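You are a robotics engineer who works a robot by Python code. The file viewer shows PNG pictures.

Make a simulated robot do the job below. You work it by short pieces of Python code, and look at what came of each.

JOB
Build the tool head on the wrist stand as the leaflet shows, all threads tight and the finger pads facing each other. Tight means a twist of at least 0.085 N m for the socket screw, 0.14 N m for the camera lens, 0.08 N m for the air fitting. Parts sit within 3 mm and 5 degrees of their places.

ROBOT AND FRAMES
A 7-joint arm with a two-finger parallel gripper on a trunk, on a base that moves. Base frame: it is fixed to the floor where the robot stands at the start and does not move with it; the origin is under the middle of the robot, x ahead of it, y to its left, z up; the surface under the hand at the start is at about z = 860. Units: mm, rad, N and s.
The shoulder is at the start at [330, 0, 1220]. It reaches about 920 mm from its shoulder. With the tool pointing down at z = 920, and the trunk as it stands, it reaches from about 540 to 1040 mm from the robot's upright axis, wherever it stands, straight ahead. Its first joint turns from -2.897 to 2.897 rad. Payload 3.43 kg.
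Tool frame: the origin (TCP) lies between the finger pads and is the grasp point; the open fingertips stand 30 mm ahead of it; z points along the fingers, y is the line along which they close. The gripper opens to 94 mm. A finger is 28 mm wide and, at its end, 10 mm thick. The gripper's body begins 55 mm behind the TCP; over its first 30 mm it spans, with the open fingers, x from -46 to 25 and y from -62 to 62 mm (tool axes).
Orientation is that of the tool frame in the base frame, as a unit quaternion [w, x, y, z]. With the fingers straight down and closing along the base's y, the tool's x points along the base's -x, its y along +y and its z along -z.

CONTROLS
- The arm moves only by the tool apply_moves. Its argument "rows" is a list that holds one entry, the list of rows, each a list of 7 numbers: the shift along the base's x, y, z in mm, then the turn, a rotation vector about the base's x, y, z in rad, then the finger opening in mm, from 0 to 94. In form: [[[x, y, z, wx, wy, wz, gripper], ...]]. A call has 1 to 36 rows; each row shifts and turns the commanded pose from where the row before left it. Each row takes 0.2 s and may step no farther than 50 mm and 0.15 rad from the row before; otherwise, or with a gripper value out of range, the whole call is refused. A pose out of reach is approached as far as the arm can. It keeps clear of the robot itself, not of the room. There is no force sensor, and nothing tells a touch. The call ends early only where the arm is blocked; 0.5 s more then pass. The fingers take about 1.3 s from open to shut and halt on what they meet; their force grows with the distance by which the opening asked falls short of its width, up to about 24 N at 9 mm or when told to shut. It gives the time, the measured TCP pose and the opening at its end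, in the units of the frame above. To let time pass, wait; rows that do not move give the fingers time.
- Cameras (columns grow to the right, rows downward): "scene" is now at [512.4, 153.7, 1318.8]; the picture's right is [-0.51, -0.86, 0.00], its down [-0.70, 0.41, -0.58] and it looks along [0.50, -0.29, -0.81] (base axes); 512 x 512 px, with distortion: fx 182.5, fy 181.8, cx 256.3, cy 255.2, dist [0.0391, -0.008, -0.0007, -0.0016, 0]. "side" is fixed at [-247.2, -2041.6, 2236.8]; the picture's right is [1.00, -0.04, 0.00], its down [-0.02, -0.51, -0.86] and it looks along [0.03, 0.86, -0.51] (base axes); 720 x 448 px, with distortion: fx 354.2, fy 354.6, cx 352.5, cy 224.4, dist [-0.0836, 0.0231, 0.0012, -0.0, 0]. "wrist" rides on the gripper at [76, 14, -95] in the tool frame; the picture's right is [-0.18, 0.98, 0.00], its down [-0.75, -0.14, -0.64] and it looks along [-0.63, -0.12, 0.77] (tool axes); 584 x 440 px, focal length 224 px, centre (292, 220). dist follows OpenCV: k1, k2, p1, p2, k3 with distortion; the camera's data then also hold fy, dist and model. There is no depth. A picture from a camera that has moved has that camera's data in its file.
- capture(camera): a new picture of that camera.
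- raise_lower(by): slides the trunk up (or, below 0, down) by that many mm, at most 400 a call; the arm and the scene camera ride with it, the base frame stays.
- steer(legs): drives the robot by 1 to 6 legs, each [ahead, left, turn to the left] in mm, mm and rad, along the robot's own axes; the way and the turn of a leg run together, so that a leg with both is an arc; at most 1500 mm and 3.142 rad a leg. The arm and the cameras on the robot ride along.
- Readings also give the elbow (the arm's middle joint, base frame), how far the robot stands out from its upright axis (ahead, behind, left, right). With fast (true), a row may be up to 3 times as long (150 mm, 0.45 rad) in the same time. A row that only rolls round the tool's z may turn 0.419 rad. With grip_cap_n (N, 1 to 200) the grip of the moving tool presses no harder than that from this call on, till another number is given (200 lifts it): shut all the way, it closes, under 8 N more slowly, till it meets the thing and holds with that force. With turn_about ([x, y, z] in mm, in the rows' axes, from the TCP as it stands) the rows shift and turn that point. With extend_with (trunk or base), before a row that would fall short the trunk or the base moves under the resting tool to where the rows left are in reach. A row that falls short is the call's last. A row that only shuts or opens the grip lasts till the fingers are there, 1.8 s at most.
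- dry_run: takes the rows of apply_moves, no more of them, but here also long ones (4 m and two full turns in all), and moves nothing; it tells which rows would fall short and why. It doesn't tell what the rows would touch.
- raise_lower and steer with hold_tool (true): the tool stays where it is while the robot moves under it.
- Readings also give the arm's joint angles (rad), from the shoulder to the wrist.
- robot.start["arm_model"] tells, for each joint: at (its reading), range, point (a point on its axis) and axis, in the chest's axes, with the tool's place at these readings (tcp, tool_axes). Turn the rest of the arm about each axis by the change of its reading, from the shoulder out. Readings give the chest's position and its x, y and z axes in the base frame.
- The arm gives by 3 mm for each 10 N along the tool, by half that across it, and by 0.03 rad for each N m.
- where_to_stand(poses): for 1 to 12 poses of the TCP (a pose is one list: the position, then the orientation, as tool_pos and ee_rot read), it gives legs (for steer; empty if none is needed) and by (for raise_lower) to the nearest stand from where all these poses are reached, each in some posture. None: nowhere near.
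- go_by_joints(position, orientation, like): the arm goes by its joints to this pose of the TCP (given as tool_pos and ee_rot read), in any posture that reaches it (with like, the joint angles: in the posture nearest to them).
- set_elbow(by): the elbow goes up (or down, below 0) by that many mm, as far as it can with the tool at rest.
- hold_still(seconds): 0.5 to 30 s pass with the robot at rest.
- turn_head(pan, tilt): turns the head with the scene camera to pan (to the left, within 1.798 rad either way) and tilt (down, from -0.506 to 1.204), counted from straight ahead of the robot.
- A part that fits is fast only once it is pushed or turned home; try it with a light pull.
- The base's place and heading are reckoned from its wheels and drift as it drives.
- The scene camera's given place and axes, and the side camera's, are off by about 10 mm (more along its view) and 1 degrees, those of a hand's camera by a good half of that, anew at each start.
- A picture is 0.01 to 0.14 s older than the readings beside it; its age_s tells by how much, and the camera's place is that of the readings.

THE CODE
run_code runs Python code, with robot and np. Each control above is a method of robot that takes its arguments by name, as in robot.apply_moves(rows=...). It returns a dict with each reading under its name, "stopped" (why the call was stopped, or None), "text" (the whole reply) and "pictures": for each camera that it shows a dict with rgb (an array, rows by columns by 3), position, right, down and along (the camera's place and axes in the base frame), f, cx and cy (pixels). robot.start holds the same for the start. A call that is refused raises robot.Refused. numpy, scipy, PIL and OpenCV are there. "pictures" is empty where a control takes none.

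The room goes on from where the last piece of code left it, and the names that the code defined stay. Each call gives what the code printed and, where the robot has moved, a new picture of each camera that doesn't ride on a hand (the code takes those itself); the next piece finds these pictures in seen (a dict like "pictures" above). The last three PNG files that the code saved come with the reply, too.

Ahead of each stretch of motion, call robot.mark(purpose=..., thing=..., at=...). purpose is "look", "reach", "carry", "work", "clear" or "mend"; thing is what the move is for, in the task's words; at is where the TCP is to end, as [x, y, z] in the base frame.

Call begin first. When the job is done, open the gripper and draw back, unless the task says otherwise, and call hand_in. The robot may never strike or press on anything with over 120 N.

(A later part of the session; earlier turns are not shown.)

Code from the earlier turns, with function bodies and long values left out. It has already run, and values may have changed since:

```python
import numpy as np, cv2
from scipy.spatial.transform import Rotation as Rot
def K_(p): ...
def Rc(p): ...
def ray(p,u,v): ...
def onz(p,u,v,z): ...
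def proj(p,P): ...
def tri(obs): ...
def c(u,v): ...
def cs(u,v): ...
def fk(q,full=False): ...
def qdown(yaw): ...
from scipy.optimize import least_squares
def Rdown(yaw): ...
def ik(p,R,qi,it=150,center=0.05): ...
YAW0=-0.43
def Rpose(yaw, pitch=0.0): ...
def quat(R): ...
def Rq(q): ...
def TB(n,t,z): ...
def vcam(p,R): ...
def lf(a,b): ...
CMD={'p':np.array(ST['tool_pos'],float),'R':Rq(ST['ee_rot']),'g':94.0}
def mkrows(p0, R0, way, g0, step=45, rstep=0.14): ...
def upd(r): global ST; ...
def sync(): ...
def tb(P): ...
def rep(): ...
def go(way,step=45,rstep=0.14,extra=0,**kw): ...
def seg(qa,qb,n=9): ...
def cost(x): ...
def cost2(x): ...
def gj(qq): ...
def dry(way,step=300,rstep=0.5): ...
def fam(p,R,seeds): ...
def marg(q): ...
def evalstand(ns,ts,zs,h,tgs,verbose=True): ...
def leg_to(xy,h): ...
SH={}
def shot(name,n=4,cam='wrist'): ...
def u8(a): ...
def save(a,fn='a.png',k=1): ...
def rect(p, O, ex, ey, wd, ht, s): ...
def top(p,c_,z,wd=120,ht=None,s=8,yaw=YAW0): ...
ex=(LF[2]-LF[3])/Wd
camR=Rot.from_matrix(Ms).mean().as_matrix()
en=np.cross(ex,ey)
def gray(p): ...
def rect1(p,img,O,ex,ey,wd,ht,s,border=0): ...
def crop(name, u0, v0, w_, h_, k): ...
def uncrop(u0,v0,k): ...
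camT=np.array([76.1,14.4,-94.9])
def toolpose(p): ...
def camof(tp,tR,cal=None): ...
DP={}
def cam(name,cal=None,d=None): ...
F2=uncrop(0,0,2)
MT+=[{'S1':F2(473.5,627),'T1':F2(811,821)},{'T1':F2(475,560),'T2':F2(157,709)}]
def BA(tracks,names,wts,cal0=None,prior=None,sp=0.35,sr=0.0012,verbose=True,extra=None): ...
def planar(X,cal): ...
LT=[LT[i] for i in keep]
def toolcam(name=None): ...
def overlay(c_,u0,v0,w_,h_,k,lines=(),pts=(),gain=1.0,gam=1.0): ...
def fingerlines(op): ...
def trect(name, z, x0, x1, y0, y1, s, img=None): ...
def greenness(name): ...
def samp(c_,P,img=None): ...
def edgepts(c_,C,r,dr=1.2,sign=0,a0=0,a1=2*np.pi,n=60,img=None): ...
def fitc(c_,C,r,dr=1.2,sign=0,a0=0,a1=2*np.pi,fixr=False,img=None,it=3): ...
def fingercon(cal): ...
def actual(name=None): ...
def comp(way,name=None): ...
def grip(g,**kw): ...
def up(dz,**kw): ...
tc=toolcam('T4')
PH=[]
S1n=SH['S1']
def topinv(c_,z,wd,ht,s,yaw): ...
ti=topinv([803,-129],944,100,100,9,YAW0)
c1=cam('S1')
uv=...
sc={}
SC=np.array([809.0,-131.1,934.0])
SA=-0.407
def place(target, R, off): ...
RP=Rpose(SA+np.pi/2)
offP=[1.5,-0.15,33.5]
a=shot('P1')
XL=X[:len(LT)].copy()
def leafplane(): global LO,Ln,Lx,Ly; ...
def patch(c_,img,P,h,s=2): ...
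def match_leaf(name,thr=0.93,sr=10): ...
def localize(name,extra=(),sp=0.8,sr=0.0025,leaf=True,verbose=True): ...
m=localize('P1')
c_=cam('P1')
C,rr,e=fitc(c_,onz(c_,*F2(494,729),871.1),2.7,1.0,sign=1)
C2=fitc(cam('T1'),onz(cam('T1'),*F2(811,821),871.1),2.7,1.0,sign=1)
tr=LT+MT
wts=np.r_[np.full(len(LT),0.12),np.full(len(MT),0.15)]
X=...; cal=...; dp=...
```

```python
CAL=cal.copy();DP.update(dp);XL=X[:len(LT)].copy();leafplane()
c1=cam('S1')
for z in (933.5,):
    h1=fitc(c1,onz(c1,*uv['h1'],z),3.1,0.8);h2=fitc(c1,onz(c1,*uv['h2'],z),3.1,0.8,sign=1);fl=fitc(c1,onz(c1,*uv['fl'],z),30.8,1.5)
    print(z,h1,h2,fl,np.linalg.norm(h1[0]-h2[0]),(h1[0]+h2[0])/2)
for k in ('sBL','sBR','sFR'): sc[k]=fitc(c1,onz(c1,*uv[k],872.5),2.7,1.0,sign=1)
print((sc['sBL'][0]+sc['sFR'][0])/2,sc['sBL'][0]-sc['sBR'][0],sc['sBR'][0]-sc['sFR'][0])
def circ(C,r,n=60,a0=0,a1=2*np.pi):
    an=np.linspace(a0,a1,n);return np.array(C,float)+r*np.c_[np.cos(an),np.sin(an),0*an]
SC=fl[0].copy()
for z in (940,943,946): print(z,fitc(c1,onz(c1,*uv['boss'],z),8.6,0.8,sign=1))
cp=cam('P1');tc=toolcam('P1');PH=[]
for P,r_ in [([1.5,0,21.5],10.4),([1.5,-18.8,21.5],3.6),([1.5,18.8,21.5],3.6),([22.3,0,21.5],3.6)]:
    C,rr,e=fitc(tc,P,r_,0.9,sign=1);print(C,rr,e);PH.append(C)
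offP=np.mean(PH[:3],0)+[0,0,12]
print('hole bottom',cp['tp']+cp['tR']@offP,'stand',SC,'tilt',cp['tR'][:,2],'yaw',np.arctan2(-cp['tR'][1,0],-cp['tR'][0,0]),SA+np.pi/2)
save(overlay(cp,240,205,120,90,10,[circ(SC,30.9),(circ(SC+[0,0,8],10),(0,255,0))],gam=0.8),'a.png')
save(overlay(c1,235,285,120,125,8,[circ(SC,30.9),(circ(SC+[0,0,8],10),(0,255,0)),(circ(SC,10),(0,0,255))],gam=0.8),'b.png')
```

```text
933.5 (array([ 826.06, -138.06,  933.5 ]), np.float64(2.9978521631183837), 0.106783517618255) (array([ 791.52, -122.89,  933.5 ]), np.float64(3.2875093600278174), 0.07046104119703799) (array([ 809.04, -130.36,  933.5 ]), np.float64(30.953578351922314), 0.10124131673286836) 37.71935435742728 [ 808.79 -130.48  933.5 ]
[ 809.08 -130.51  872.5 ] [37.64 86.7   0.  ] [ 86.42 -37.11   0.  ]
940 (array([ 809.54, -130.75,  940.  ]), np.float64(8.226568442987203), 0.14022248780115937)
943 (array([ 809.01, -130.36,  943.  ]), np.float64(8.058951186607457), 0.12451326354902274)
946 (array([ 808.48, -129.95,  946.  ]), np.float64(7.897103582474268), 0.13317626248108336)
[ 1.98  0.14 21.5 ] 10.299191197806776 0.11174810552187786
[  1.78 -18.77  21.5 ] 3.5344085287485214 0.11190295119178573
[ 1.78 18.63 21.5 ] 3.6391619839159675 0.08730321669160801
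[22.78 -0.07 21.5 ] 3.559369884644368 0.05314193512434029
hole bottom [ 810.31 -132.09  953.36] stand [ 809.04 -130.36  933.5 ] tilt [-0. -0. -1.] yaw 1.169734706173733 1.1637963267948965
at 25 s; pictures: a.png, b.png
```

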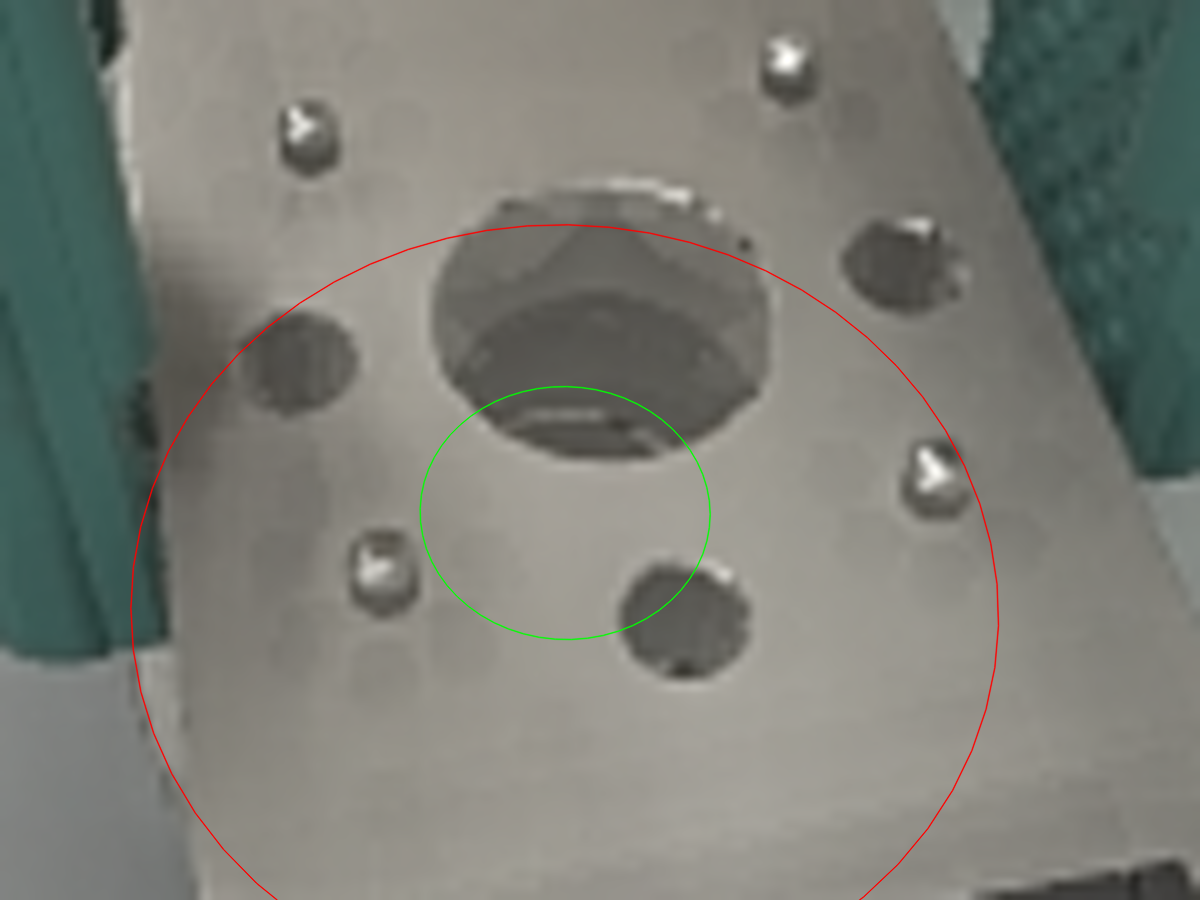

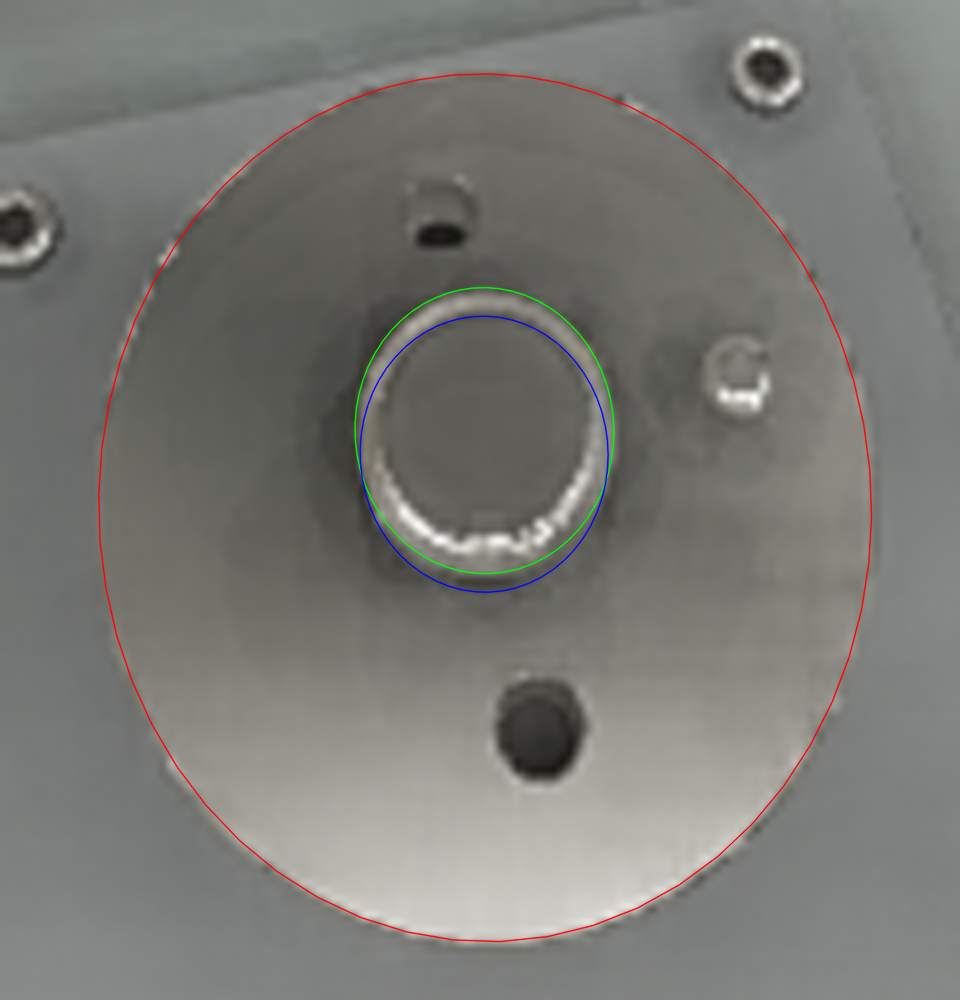

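```python
def yawof(R): return np.arctan2(-R[1,0],-R[0,0])
def servo(name,target,R,off,g=None,step=10,**kw):
    return go(comp([(place(target,R,off),R,g)],name),step=step,**kw)
servo('P1',SC+[0,0,11.5],RP,offP,extra=1)
shot('P2');DP['P2']=DP['P1'].copy()
def stscrews(name,keys):
    c_=cam(name);out=[]
    for k in keys:
        C,rr,e=fitc(c_,sc[k][0],2.75,1.3,sign=1)
        if abs(rr-2.75)<0.35: out.append((sc[k][0],proj(c_,C)[0],0.1))
    return out
localize('P2',stscrews('P2',['sFR']));cp=cam('P2')
print('hole bottom',cp['tp']+cp['tR']@offP,'stand',SC,'tilt',cp['tR'][:,2]*1000,'yaw',yawof(cp['tR']))
save(overlay(cp,240,205,120,90,10,[circ(SC,30.9),(circ(SC+[0,0,9.5],8.05),(0,255,0))],gam=0.8),'a.png')
```

```text
t 25.7 tcp [ 810.2 -127.1  978.4] err [2.08 0.9  0.25] rerr(mrad) [-3.61  8.31 -0.16] open 56.3 q [-1.56 -0.81  1.32  2.09  0.8  -1.77 -0.32] stopped None
P2 n 31 d [-0.23 -2.06  2.32 -1.26 -0.81  0.77] sd [0.14 0.13 0.22] med 0.05 extra [0.05]
hole bottom [ 809.61 -130.98  947.57] stand [ 809.04 -130.36  933.5 ] tilt [  -2.23   -2.68 -999.99] yaw 1.1589908048232949
at 26 s; pictures: scene, side, a.png
```

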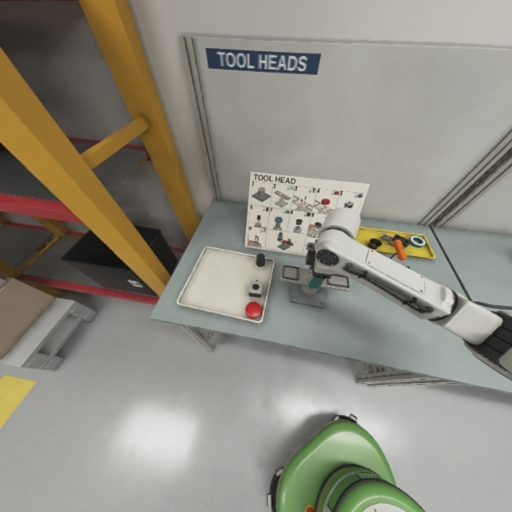

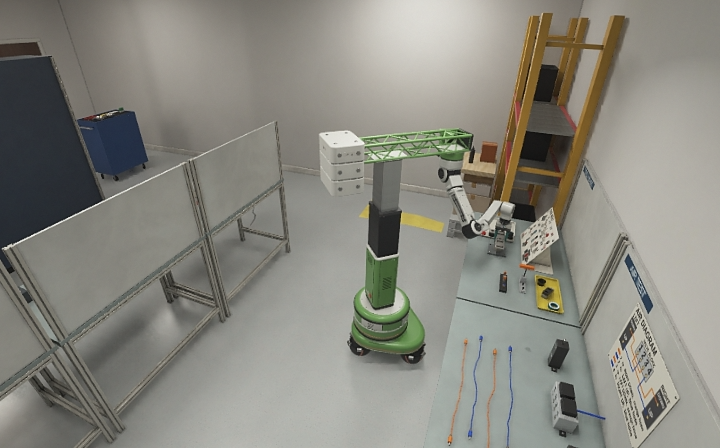

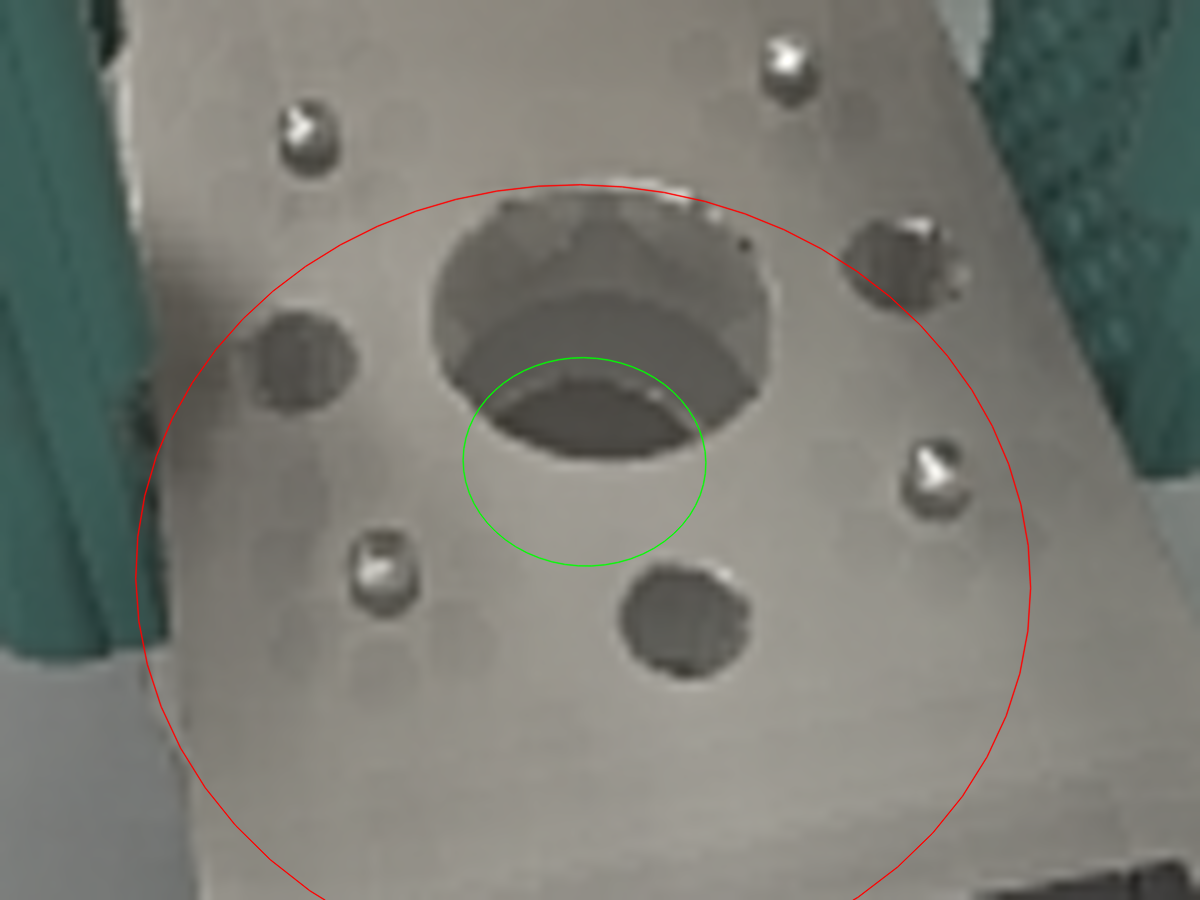

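```python
for n in ('P1','P2'):
    p=SH[n];R=Rot.from_matrix(Rc(p)).as_matrix()@camR.T;print(p['tp'],p['position']-R@camT)
robot.mark(purpose='carry',thing='adapter plate',at=place(SC,RP,offP).tolist())
servo('P2',SC+[0,0,-2.0],RP,offP,step=4,extra=1)
shot('P3');DP['P3']=DP['P2'].copy()
localize('P3',stscrews('P3',['sFR']));cp=cam('P3')
tc=toolcam('P3')
for P,r_ in [([1.8,0,21.5],10.4),([1.8,-18.8,21.5],3.6),([1.8,18.8,21.5],3.6),([22.7,0,21.5],3.6)]:
    print(fitc(tc,P,r_,1.2,sign=1))
print('hole bottom',cp['tp']+cp['tR']@offP,'stand',SC,'tilt',cp['tR'][:,2]*1000,'yaw',yawof(cp['tR']))
save(overlay(cp,240,205,120,90,10,[circ(SC,30.9),(circ(SC+[0,0,7],8.05),(0,255,0))],gam=0.8),'a.png')
```

```text
[ 810.2 -129.7  985.8] [ 810.93 -128.84  986.62]
[ 810.2 -127.1  978.4] [ 811.12 -127.19  979.08]
t 27.0 tcp [ 810.6 -129.2  967.4] err [ 3.14 -1.73  5.32] rerr(mrad) [-3.57  2.76 -4.97] open 56.3 q [-1.54 -0.8   1.3   2.07  0.78 -1.74 -0.34] stopped None
P3 n 29 d [-0.72 -0.87 -0.44  0.1   0.66  1.04] sd [0.13 0.13 0.23] med 0.05 extra [0.02]
(array([ 2.03,  0.11, 21.5 ]), np.float64(10.291602654859254), 0.09922995984933841)
(array([  1.79, -18.87,  21.5 ]), np.float64(3.5417940603824327), 0.09827708706797744)
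(array([ 1.76, 18.67, 21.5 ]), np.float64(3.647900876158589), 0.09783955343824584)
(array([22.83, -0.01, 21.5 ]), np.float64(3.484220960951471), 0.06998775417484938)
hole bottom [ 808.59 -131.31  933.65] stand [ 809.04 -130.36  933.5 ] tilt [    1.66     1.27 -1000.  ] yaw 1.158398697458209
at 27 s; pictures: scene, side, a.png
```

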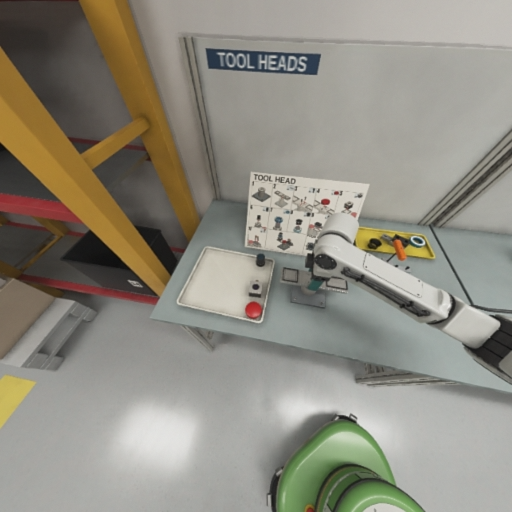

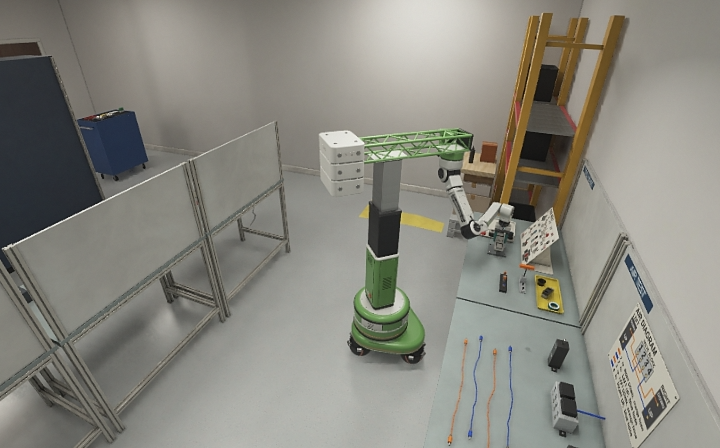

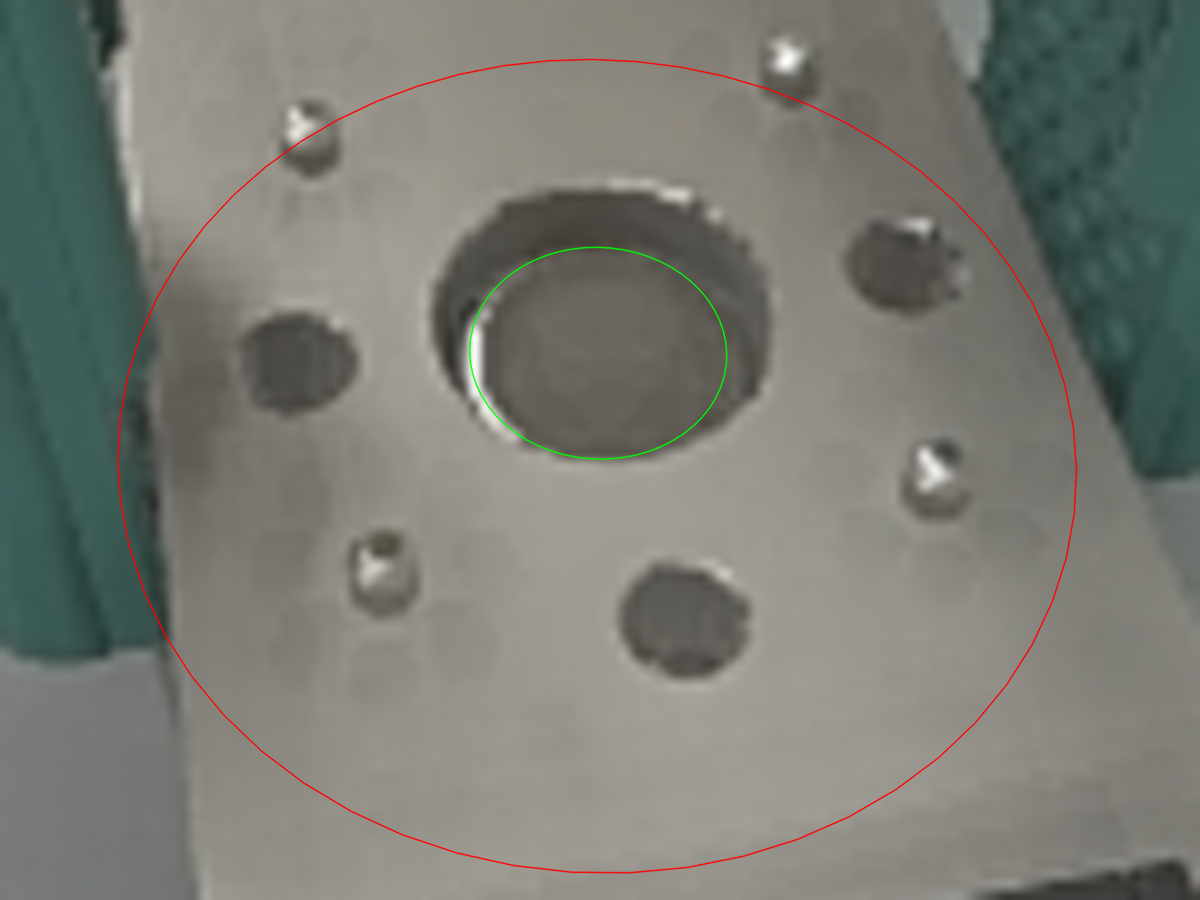

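```python
robot.mark(purpose='clear',thing='adapter plate',at=[810,-129,1010])
go([(CMD['p']+[0,0,3],None,0)]);grip(72)
go([(CMD['p']+[0,0,35],None,72)],step=35,extra=2);shot('P4')
robot.mark(purpose='reach',thing='socket screw',at=TB(950,-140,915).tolist())
go([(TB(830,100,1045),None,60),(TB(925,-160,1040),Rpose(1.16),40)],extra=2);a=shot('K1')
save(a['rgb'][::-1,::-1],'a.png',2);save(SH['P4']['rgb'][::-1,::-1],'b.png',2)
```

```text
t 27.5 tcp [ 810.4 -129.2  967.3] err [ 2.94 -1.73  2.22] rerr(mrad) [-1.9   3.86 -3.29] open 56.3 q [-1.54 -0.8   1.3   2.08  0.78 -1.74 -0.34] stopped None
t 28.3 tcp [ 810.1 -127.7  965.6] err [ 2.64 -0.23  0.52] rerr(mrad) [-0.81  2.18 -0.52] open 71.8 q [-1.54 -0.8   1.29  2.07  0.78 -1.73 -0.34] stopped None
t 29.0 tcp [ 809.  -127.  1002.2] err [1.54 0.47 2.12] rerr(mrad) [-0.81  2.18 -0.52] open 71.8 q [-1.56 -0.83  1.36  2.15  0.83 -1.81 -0.3 ] stopped None
t 31.8 tcp [ 775.2 -530.8 1039.5] err [ 0.93 -0.56 -0.5 ] rerr(mrad) [ 2.77 -0.58  4.91] open 39.9 q [-1.31 -1.04  1.76  1.47  1.02 -1.68 -1.3 ] stopped None
at 32 s; pictures: scene, side, a.png, b.png
```

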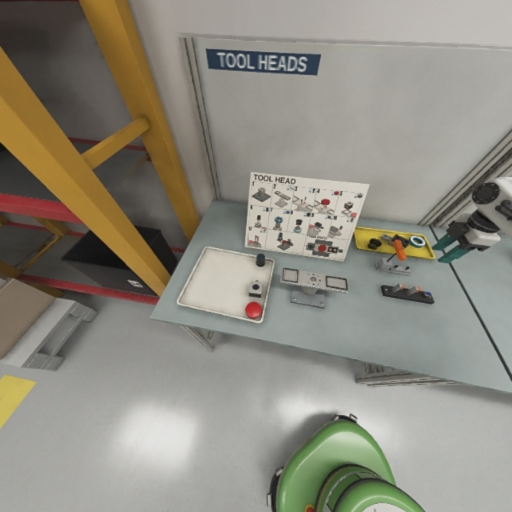

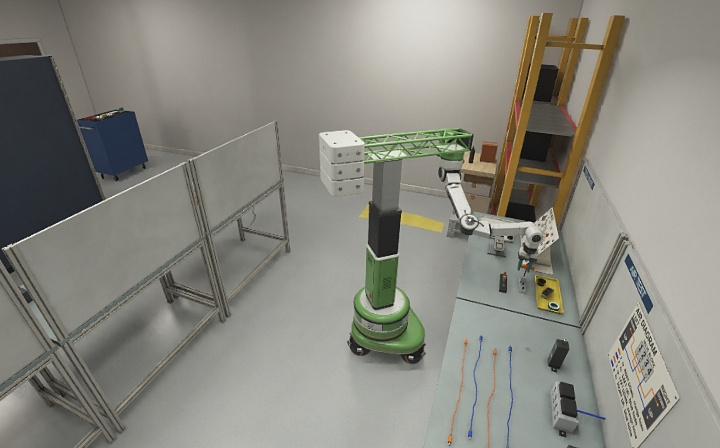

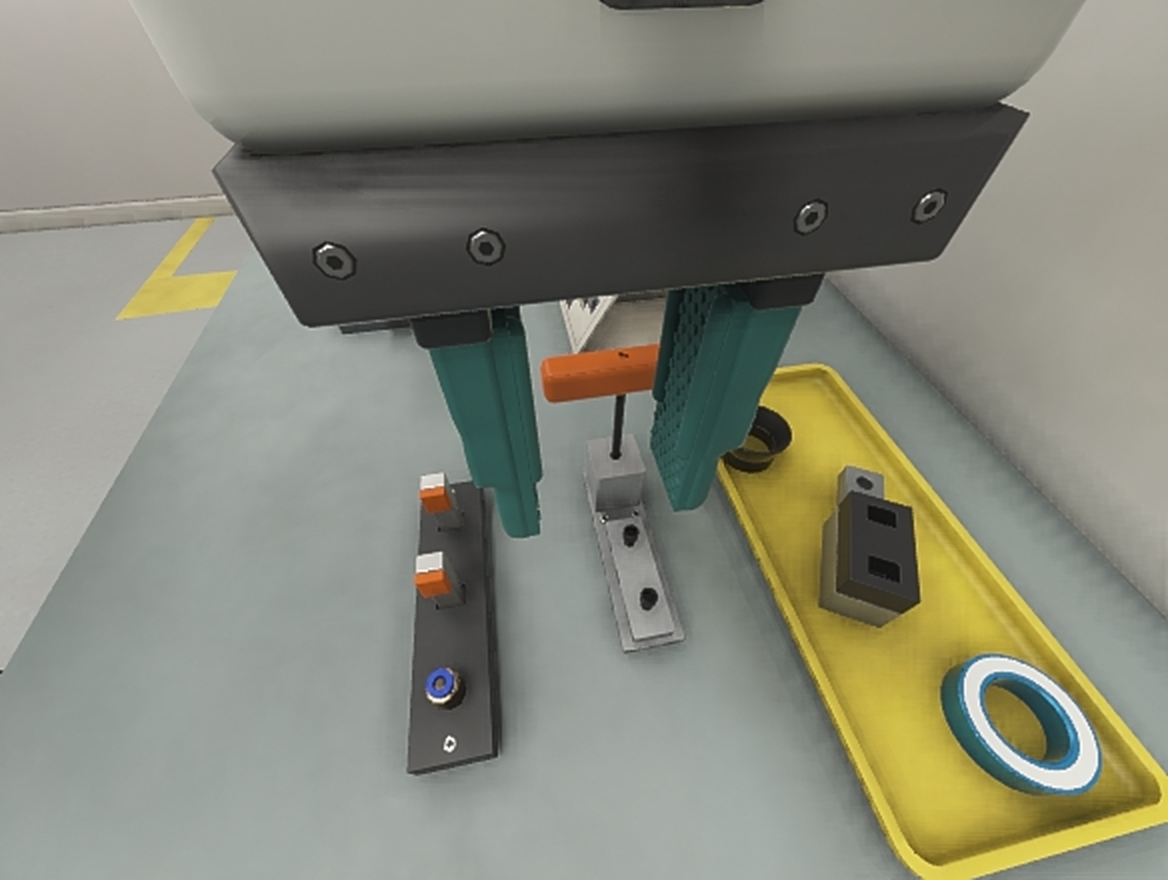

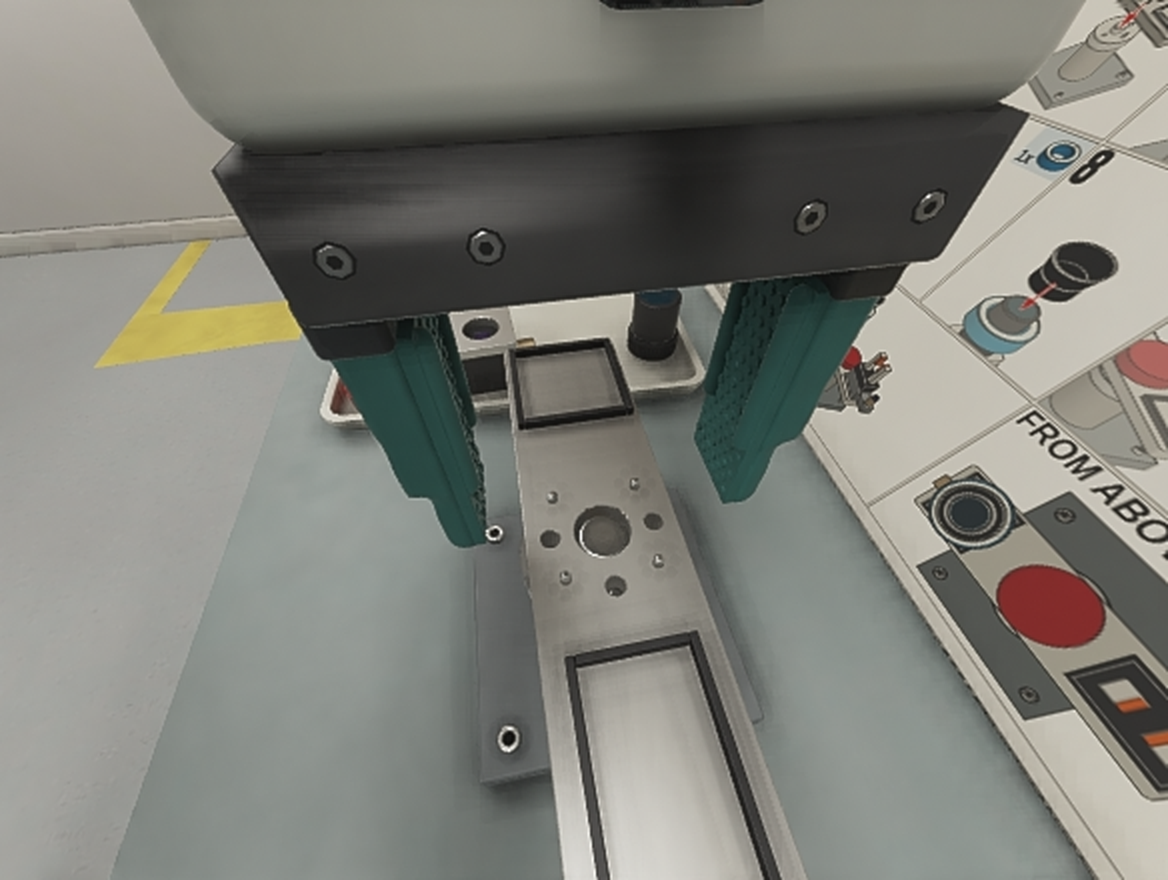

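```python
localize('P4',stscrews('P4',['sFR']))
save(crop('K1',262,160,100,175,7),'a.png');save(crop('S1',430,85,150,130,8),'b.png')
```

```text
P4 n 38 d [-1.16 -0.2  -1.11 -1.16  0.62  0.15] sd [0.1  0.12 0.17] med 0.06 extra [0.01]
at 32 s; pictures: a.png, b.png
```

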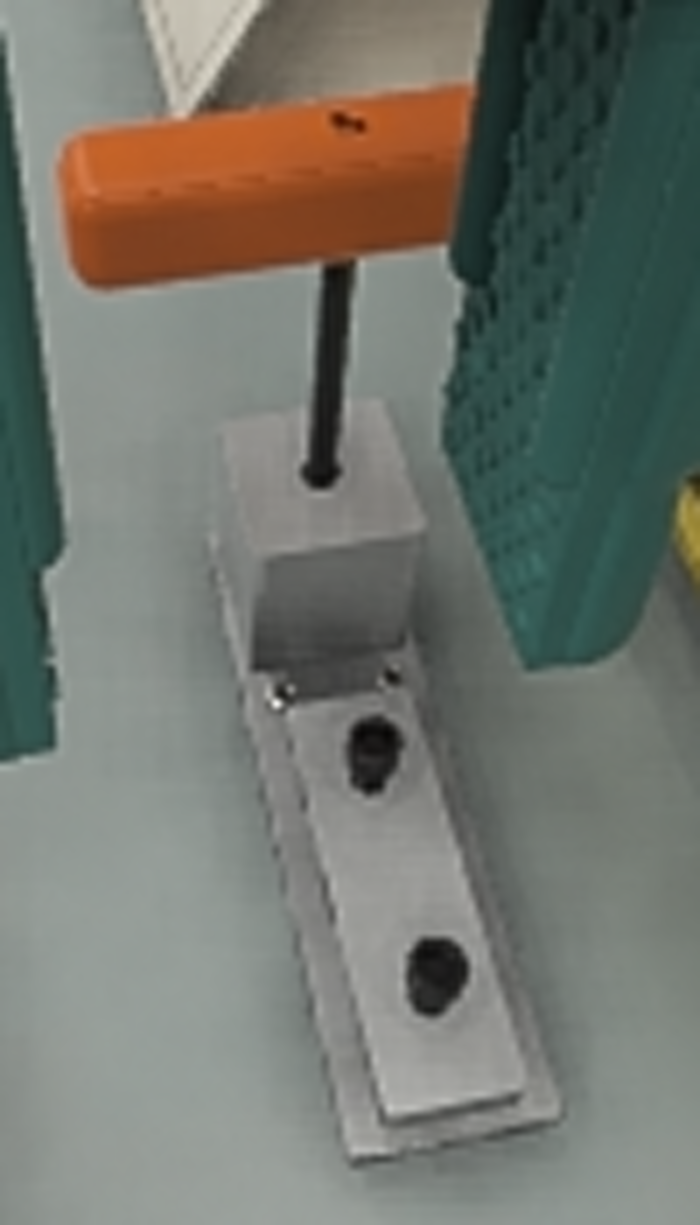

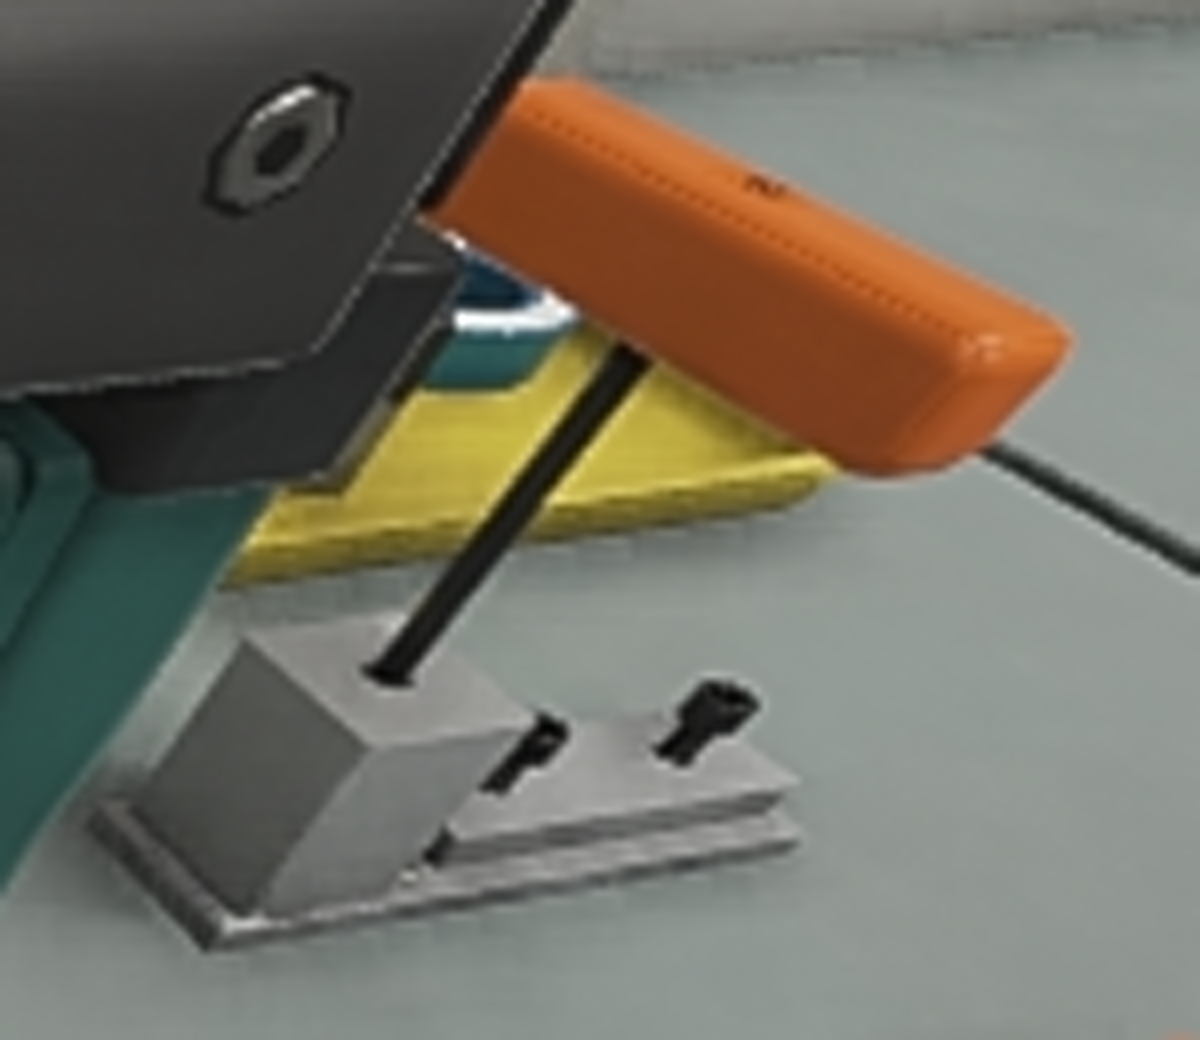

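```python
A=uncrop(262,160,7);B=uncrop(430,85,8);ck=cam('K1');c1=cam('S1')
KP={}
for n,a,b in [('mark',(348,122),(766,186)),('keyhole',(321,476),(387,675)),('scr2top',(438,964),(728,697)),('scr1top',(375,740),(545,728)),('scr2hole',(432,1000),(672,755)),('barcorner',(385,1108),(797,781)),('blockFR',(263,557),(535,718)),('blockFL',(222,433),(367,745)),('basecorner',(350,1155),(798,833)),('handleNearTopR',(85,190),(1066,335)),('shafttop',(339,262),(637,350))]:
    P,e=tri([(ck,*A(*a)),(c1,*B(*b))]);KP[n]=P;print(n,P,tb(P),e)
save(top(ck,KP['mark'],KP['mark'][2]-2,130,60,8,yaw=1.16),'a.png')
```

```text
mark [ 840.82 -460.5   984.65] [955.88 -68.81 984.65] [array([ 0.02, -0.02]), array([0.01, 0.02])]
keyhole [ 841.03 -460.8   902.97] [956.18 -69.   902.97] [array([-0.17,  0.13]), array([-0.13, -0.16])]
scr2top [ 807.34 -538.25  884.67] [ 957.79 -153.42  884.67] [array([-0.03,  0.02]), array([-0.02, -0.02])]
scr1top [ 822.8  -501.76  884.84] [ 956.66 -113.81  884.84] [array([ 0.19, -0.14]), array([0.14, 0.15])]
scr2hole [ 807.42 -539.02  870.58] [ 958.17 -154.09  870.58] [array([-0.06,  0.04]), array([-0.05, -0.04])]
barcorner [ 790.47 -548.17  871.31] [ 946.58 -169.45  871.31] [array([-0.09,  0.06]), array([-0.07, -0.06])]
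blockFR [ 821.46 -469.51  902.86] [942.03 -85.06 902.86] [array([ 0.15, -0.11]), array([0.12, 0.14])]
blockFL [ 833.15 -441.28  901.67] [940.9  -54.53 901.67] [array([-0.58,  0.43]), array([-0.48, -0.58])]
basecorner [ 784.01 -549.05  862.29] [ 941.07 -172.93  862.29] [array([-0.35,  0.23]), array([-0.28, -0.22])]
handleNearTopR [ 803.05 -450.01  982.86] [917.17 -74.99 982.86] [array([ 0.3 , -0.23]), array([0.26, 0.28])]
shafttop [ 840.52 -462.56  959.84] [956.46 -70.81 959.84] [array([-0.78,  0.72]), array([-0.5 , -0.83])]
at 32 s; pictures: a.png
```

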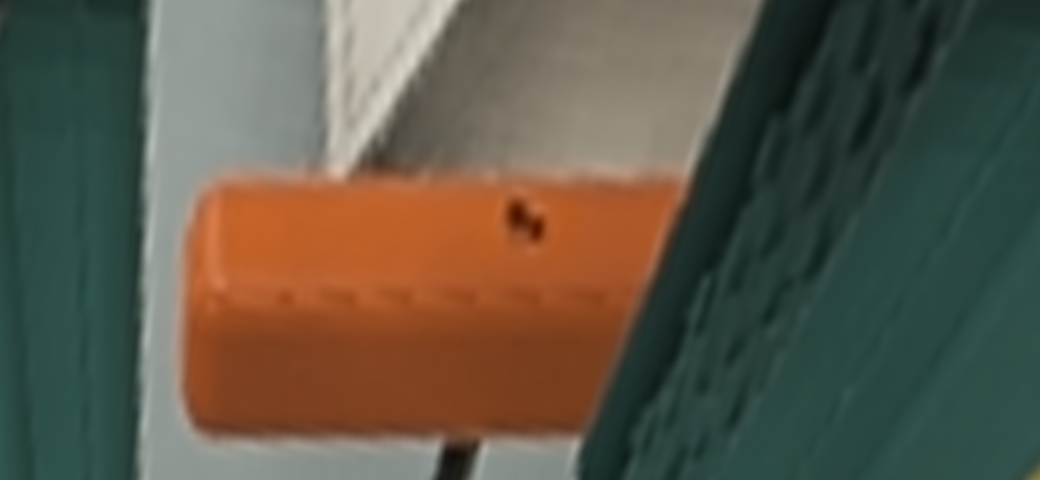

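```python
s2=KP['scr2top'].copy();RS=Rpose(1.164)
robot.mark(purpose='reach',thing='socket screw',at=(s2+[0,0,24]).tolist())
go(comp([(s2+[0,0,95],RS,26),(s2+[0,0,41],RS,26,30)]),extra=2);a=shot('K2')
save(crop('K2',240,170,130,130,8),'a.png')
save(overlay(cam('K2'),280,225,50,50,18,[circ(s2,4.5)],gam=0.6),'b.png')
```

```text
t 33.1 tcp [ 807.7 -537.5  925.5] err [ 1.29  0.19 -0.67] rerr(mrad) [4.44 0.52 5.82] open 25.8 q [-1.52 -0.96  1.76  1.05  0.95 -1.42 -1.45] stopped None
at 33 s; pictures: scene, side, a.png, b.png
```

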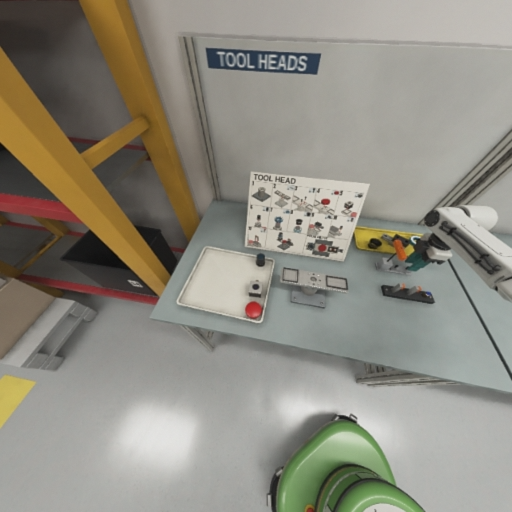

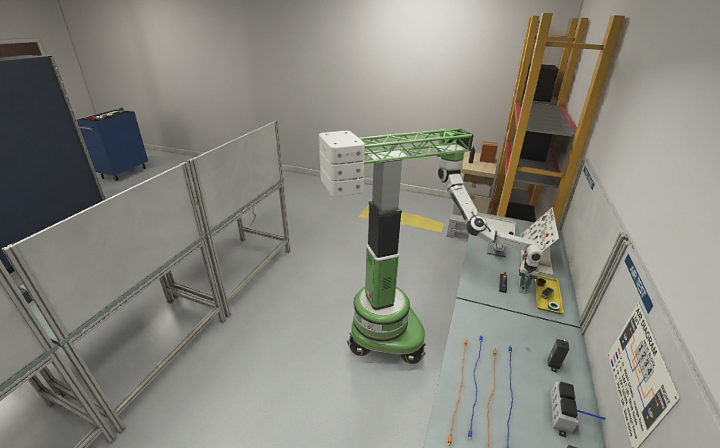

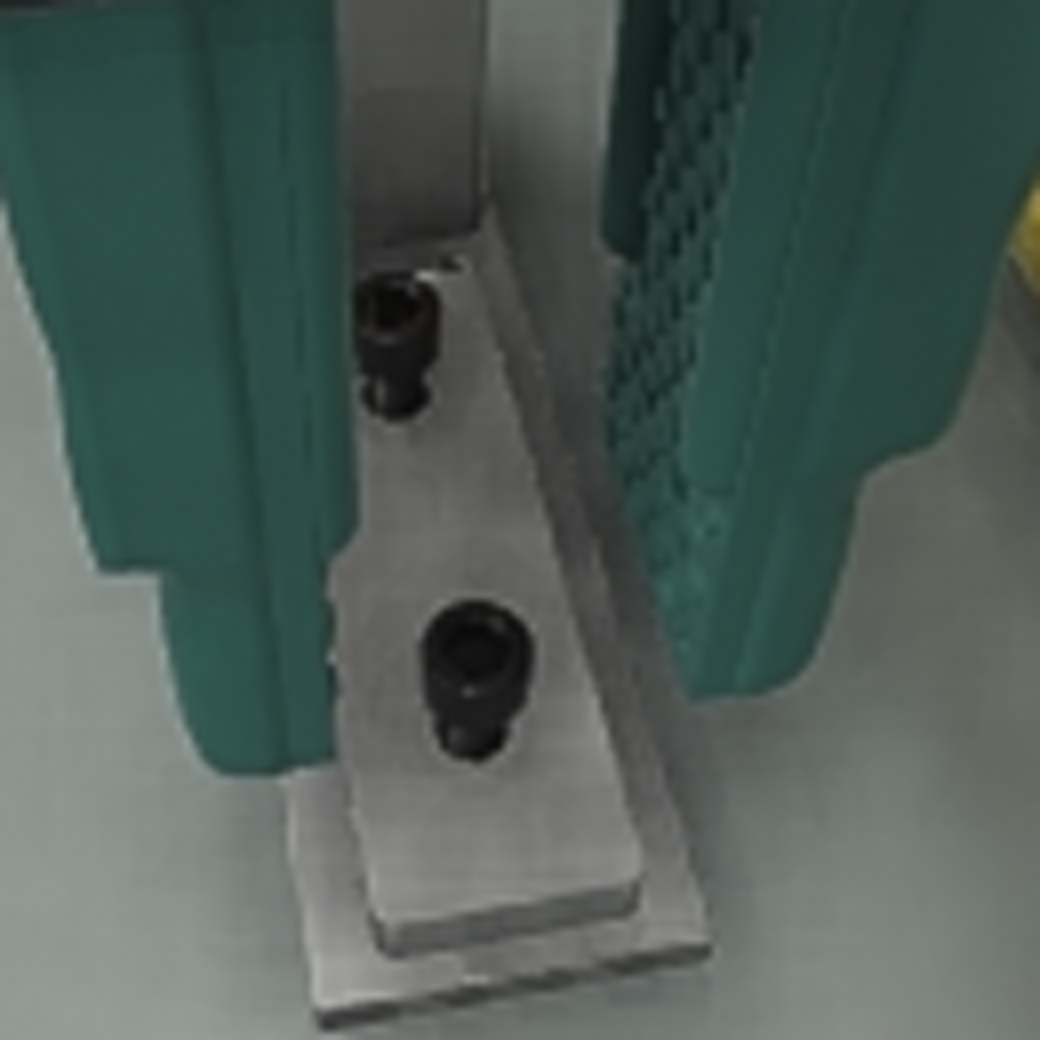

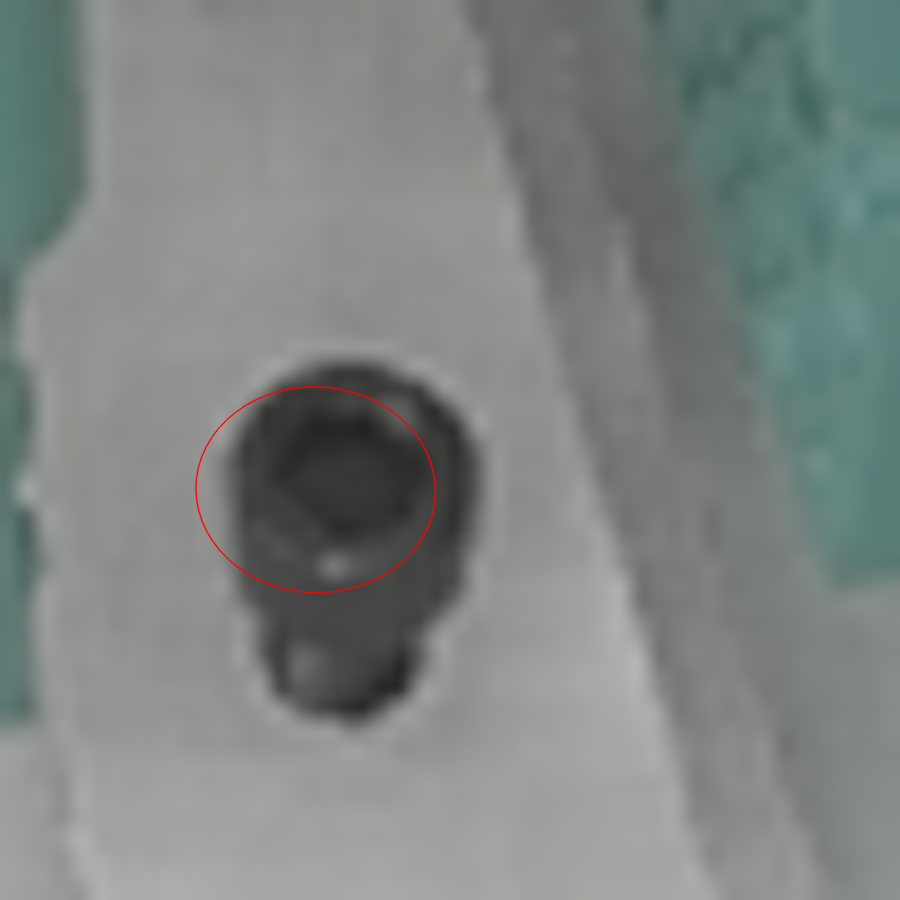

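```python
c2=cam('K2');G=uncrop(280,225,18)
C,rr,e=fitc(c2,onz(c2,*G(355,470),884.7),4.7,0.9,sign=1,a0=1.164-1.7,a1=1.164+1.7);print(C,rr,e)
Ch,rh,e=fitc(c2,onz(c2,*G(343,650),871),3.2,0.9,sign=1,a0=1.164+np.pi-1.5,a1=1.164+np.pi+1.5);print(Ch,rh,e)
G2=uncrop(240,170,8);C1,r1,e=fitc(c2,onz(c2,*G2(395,305),884.7),4.7,0.9,sign=1,a0=1.164-1.7,a1=1.164+1.0,fixr=True);print(C1,r1,e,tb(C1))
s2=C.copy();s1=C1.copy()
go(comp([(s2+[0,0,24.7],RS,22)],'K2'),step=9,extra=1)
grip(0);shot('K3')
robot.mark(purpose='carry',thing='socket screw',at=[792,-123,985])
up(25,step=13,extra=2);shot('K4')
save(np.hstack([crop('K3',270,205,60,75,12),crop('K4',270,205,60,75,12)]),'a.png')
```

```text
[ 809.04 -538.3   884.7 ] 4.698035001040862 0.05273714488842263
[ 808.85 -538.21  871.  ] 3.368482137851138 0.05095578304884949
[ 825.   -501.45  884.7 ] 4.7 0.05422339640613005 [ 958.53 -112.62  884.7 ]
t 34.4 tcp [ 807.2 -537.5  910.1] err [0.42 0.21 0.32] rerr(mrad) [ 1.61  4.75 -2.7 ] open 22.1 q [-1.54 -0.95  1.75  0.99  0.95 -1.38 -1.46] stopped None
t 35.2 tcp [ 807.4 -537.6  909.8] err [0.62 0.11 0.02] rerr(mrad) [ 1.61  4.75 -2.7 ] open 9.2 q [-1.54 -0.95  1.75  0.99  0.95 -1.38 -1.46] stopped None
t 36.1 tcp [ 807.8 -538.3  935.4] err [ 1.02 -0.59  0.62] rerr(mrad) [ 0.51  6.42 -2.7 ] open 9.1 q [-1.51 -0.96  1.78  1.08  0.93 -1.45 -1.44] stopped None
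at 36 s; pictures: scene, side, a.png
```

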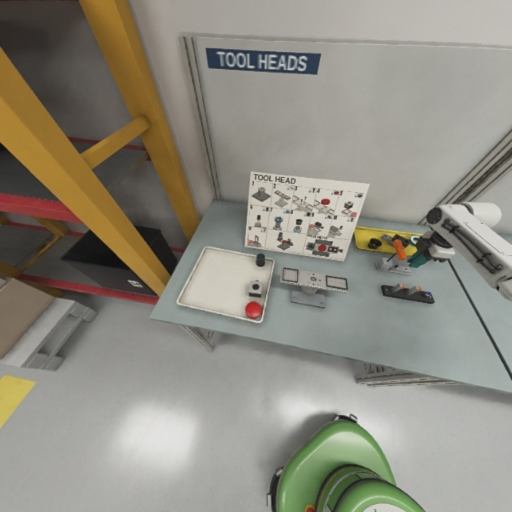

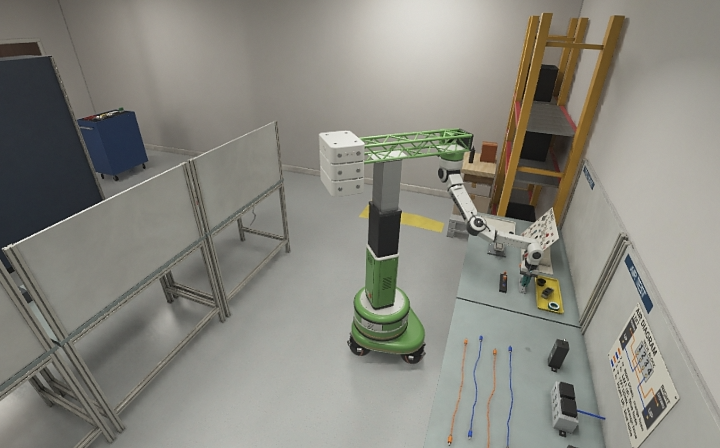

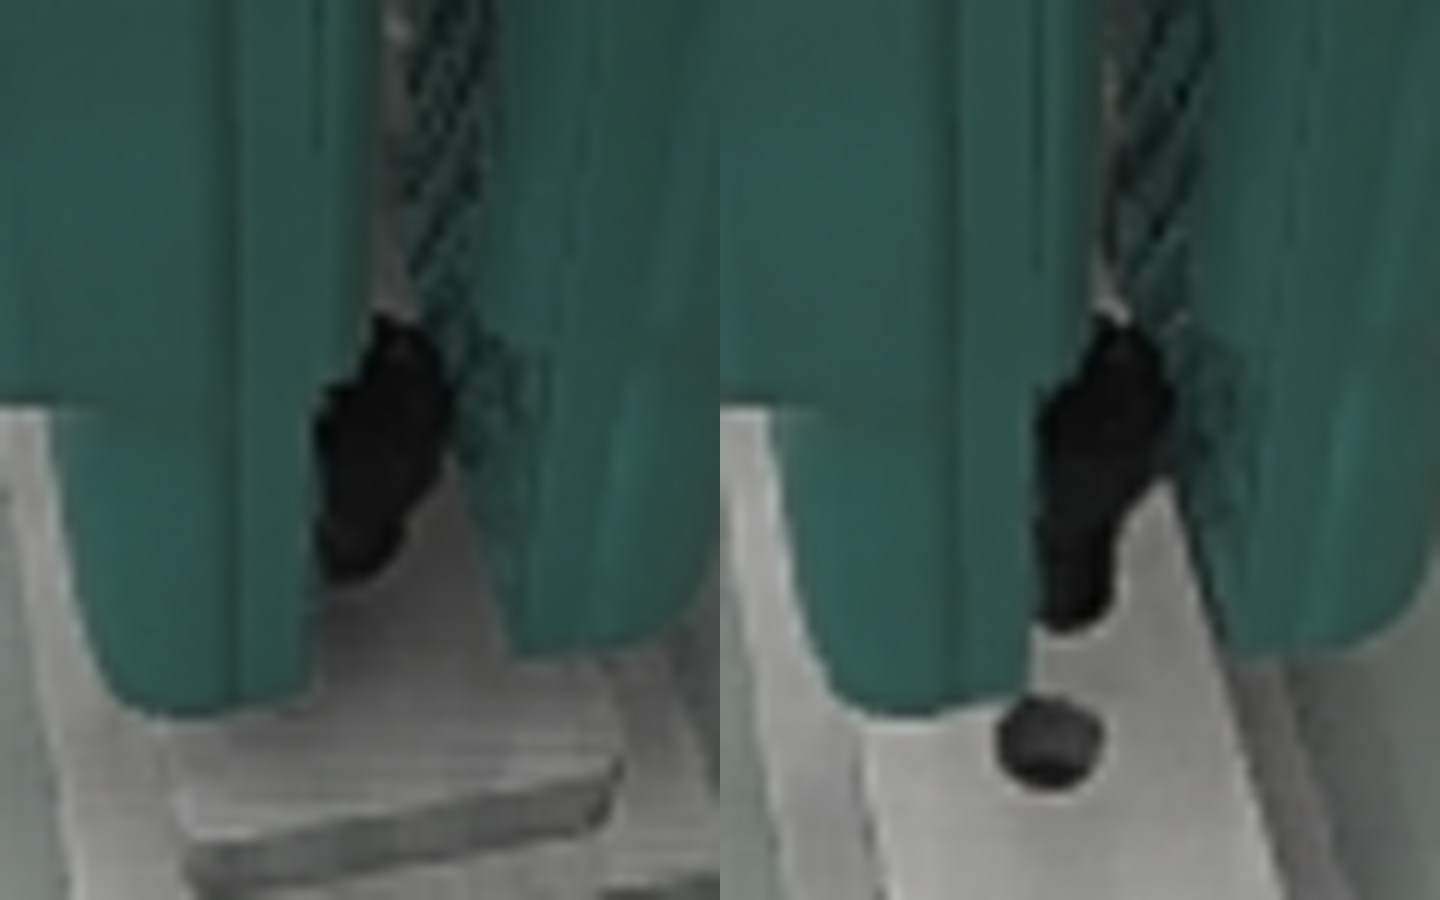

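```python
def cyl(C,r,z0,z1,camc):
    # outline pieces for a vertical cylinder (tool or base frame)
    C=np.array(C,float);d=C[:2]-camc['position'][:2];a=np.arctan2(d[1],d[0])+np.pi/2;e=r*np.array([np.cos(a),np.sin(a),0])
    A_=np.r_[C[:2],z0];B_=np.r_[C[:2],z1]
    return [circ(A_,r),circ(B_,r),np.array([A_+e,B_+e]),np.array([A_-e,B_-e])]
c4=cam('K4');G=uncrop(270,205,12)
Ch4,rh,e=fitc(c4,onz(c4,*G(1050-720,742),871),3.3,0.9,sign=1);print(Ch4,rh,e,Ch)
c3=cam('K3');print('hole in tool K3 by reading',c3['tR'].T@(Ch4-c3['tp']),c3['tR'].T@(Ch-c3['tp']))
zt=(c3['tR'].T@(Ch4-c3['tp']))[2]
tc=toolcam('K3');print(fitc(tc,[0,0,zt],3.3,1.5,sign=1,a0=-1.4,a1=0.6,fixr=True))
tc=toolcam('K4')
L_=cyl([0,0],4.7,25.2,30.8,tc)+[(l,(0,255,0)) for l in cyl([0,0],2.82,30.8,46,tc)]
save(overlay(tc,280,220,40,50,20,L_,gam=0.5),'a.png')
```

```text
[ 808.36 -537.16  871.  ] 3.374839245720335 0.04310252449860779 [ 808.85 -538.21  871.  ]
hole in tool K3 by reading [-1.09  0.06 38.65] [-0.31 -0.82 38.65]
(array([ 0.06,  0.44, 38.65]), 3.3, 0.057206530781224986)
at 36 s; pictures: a.png
```

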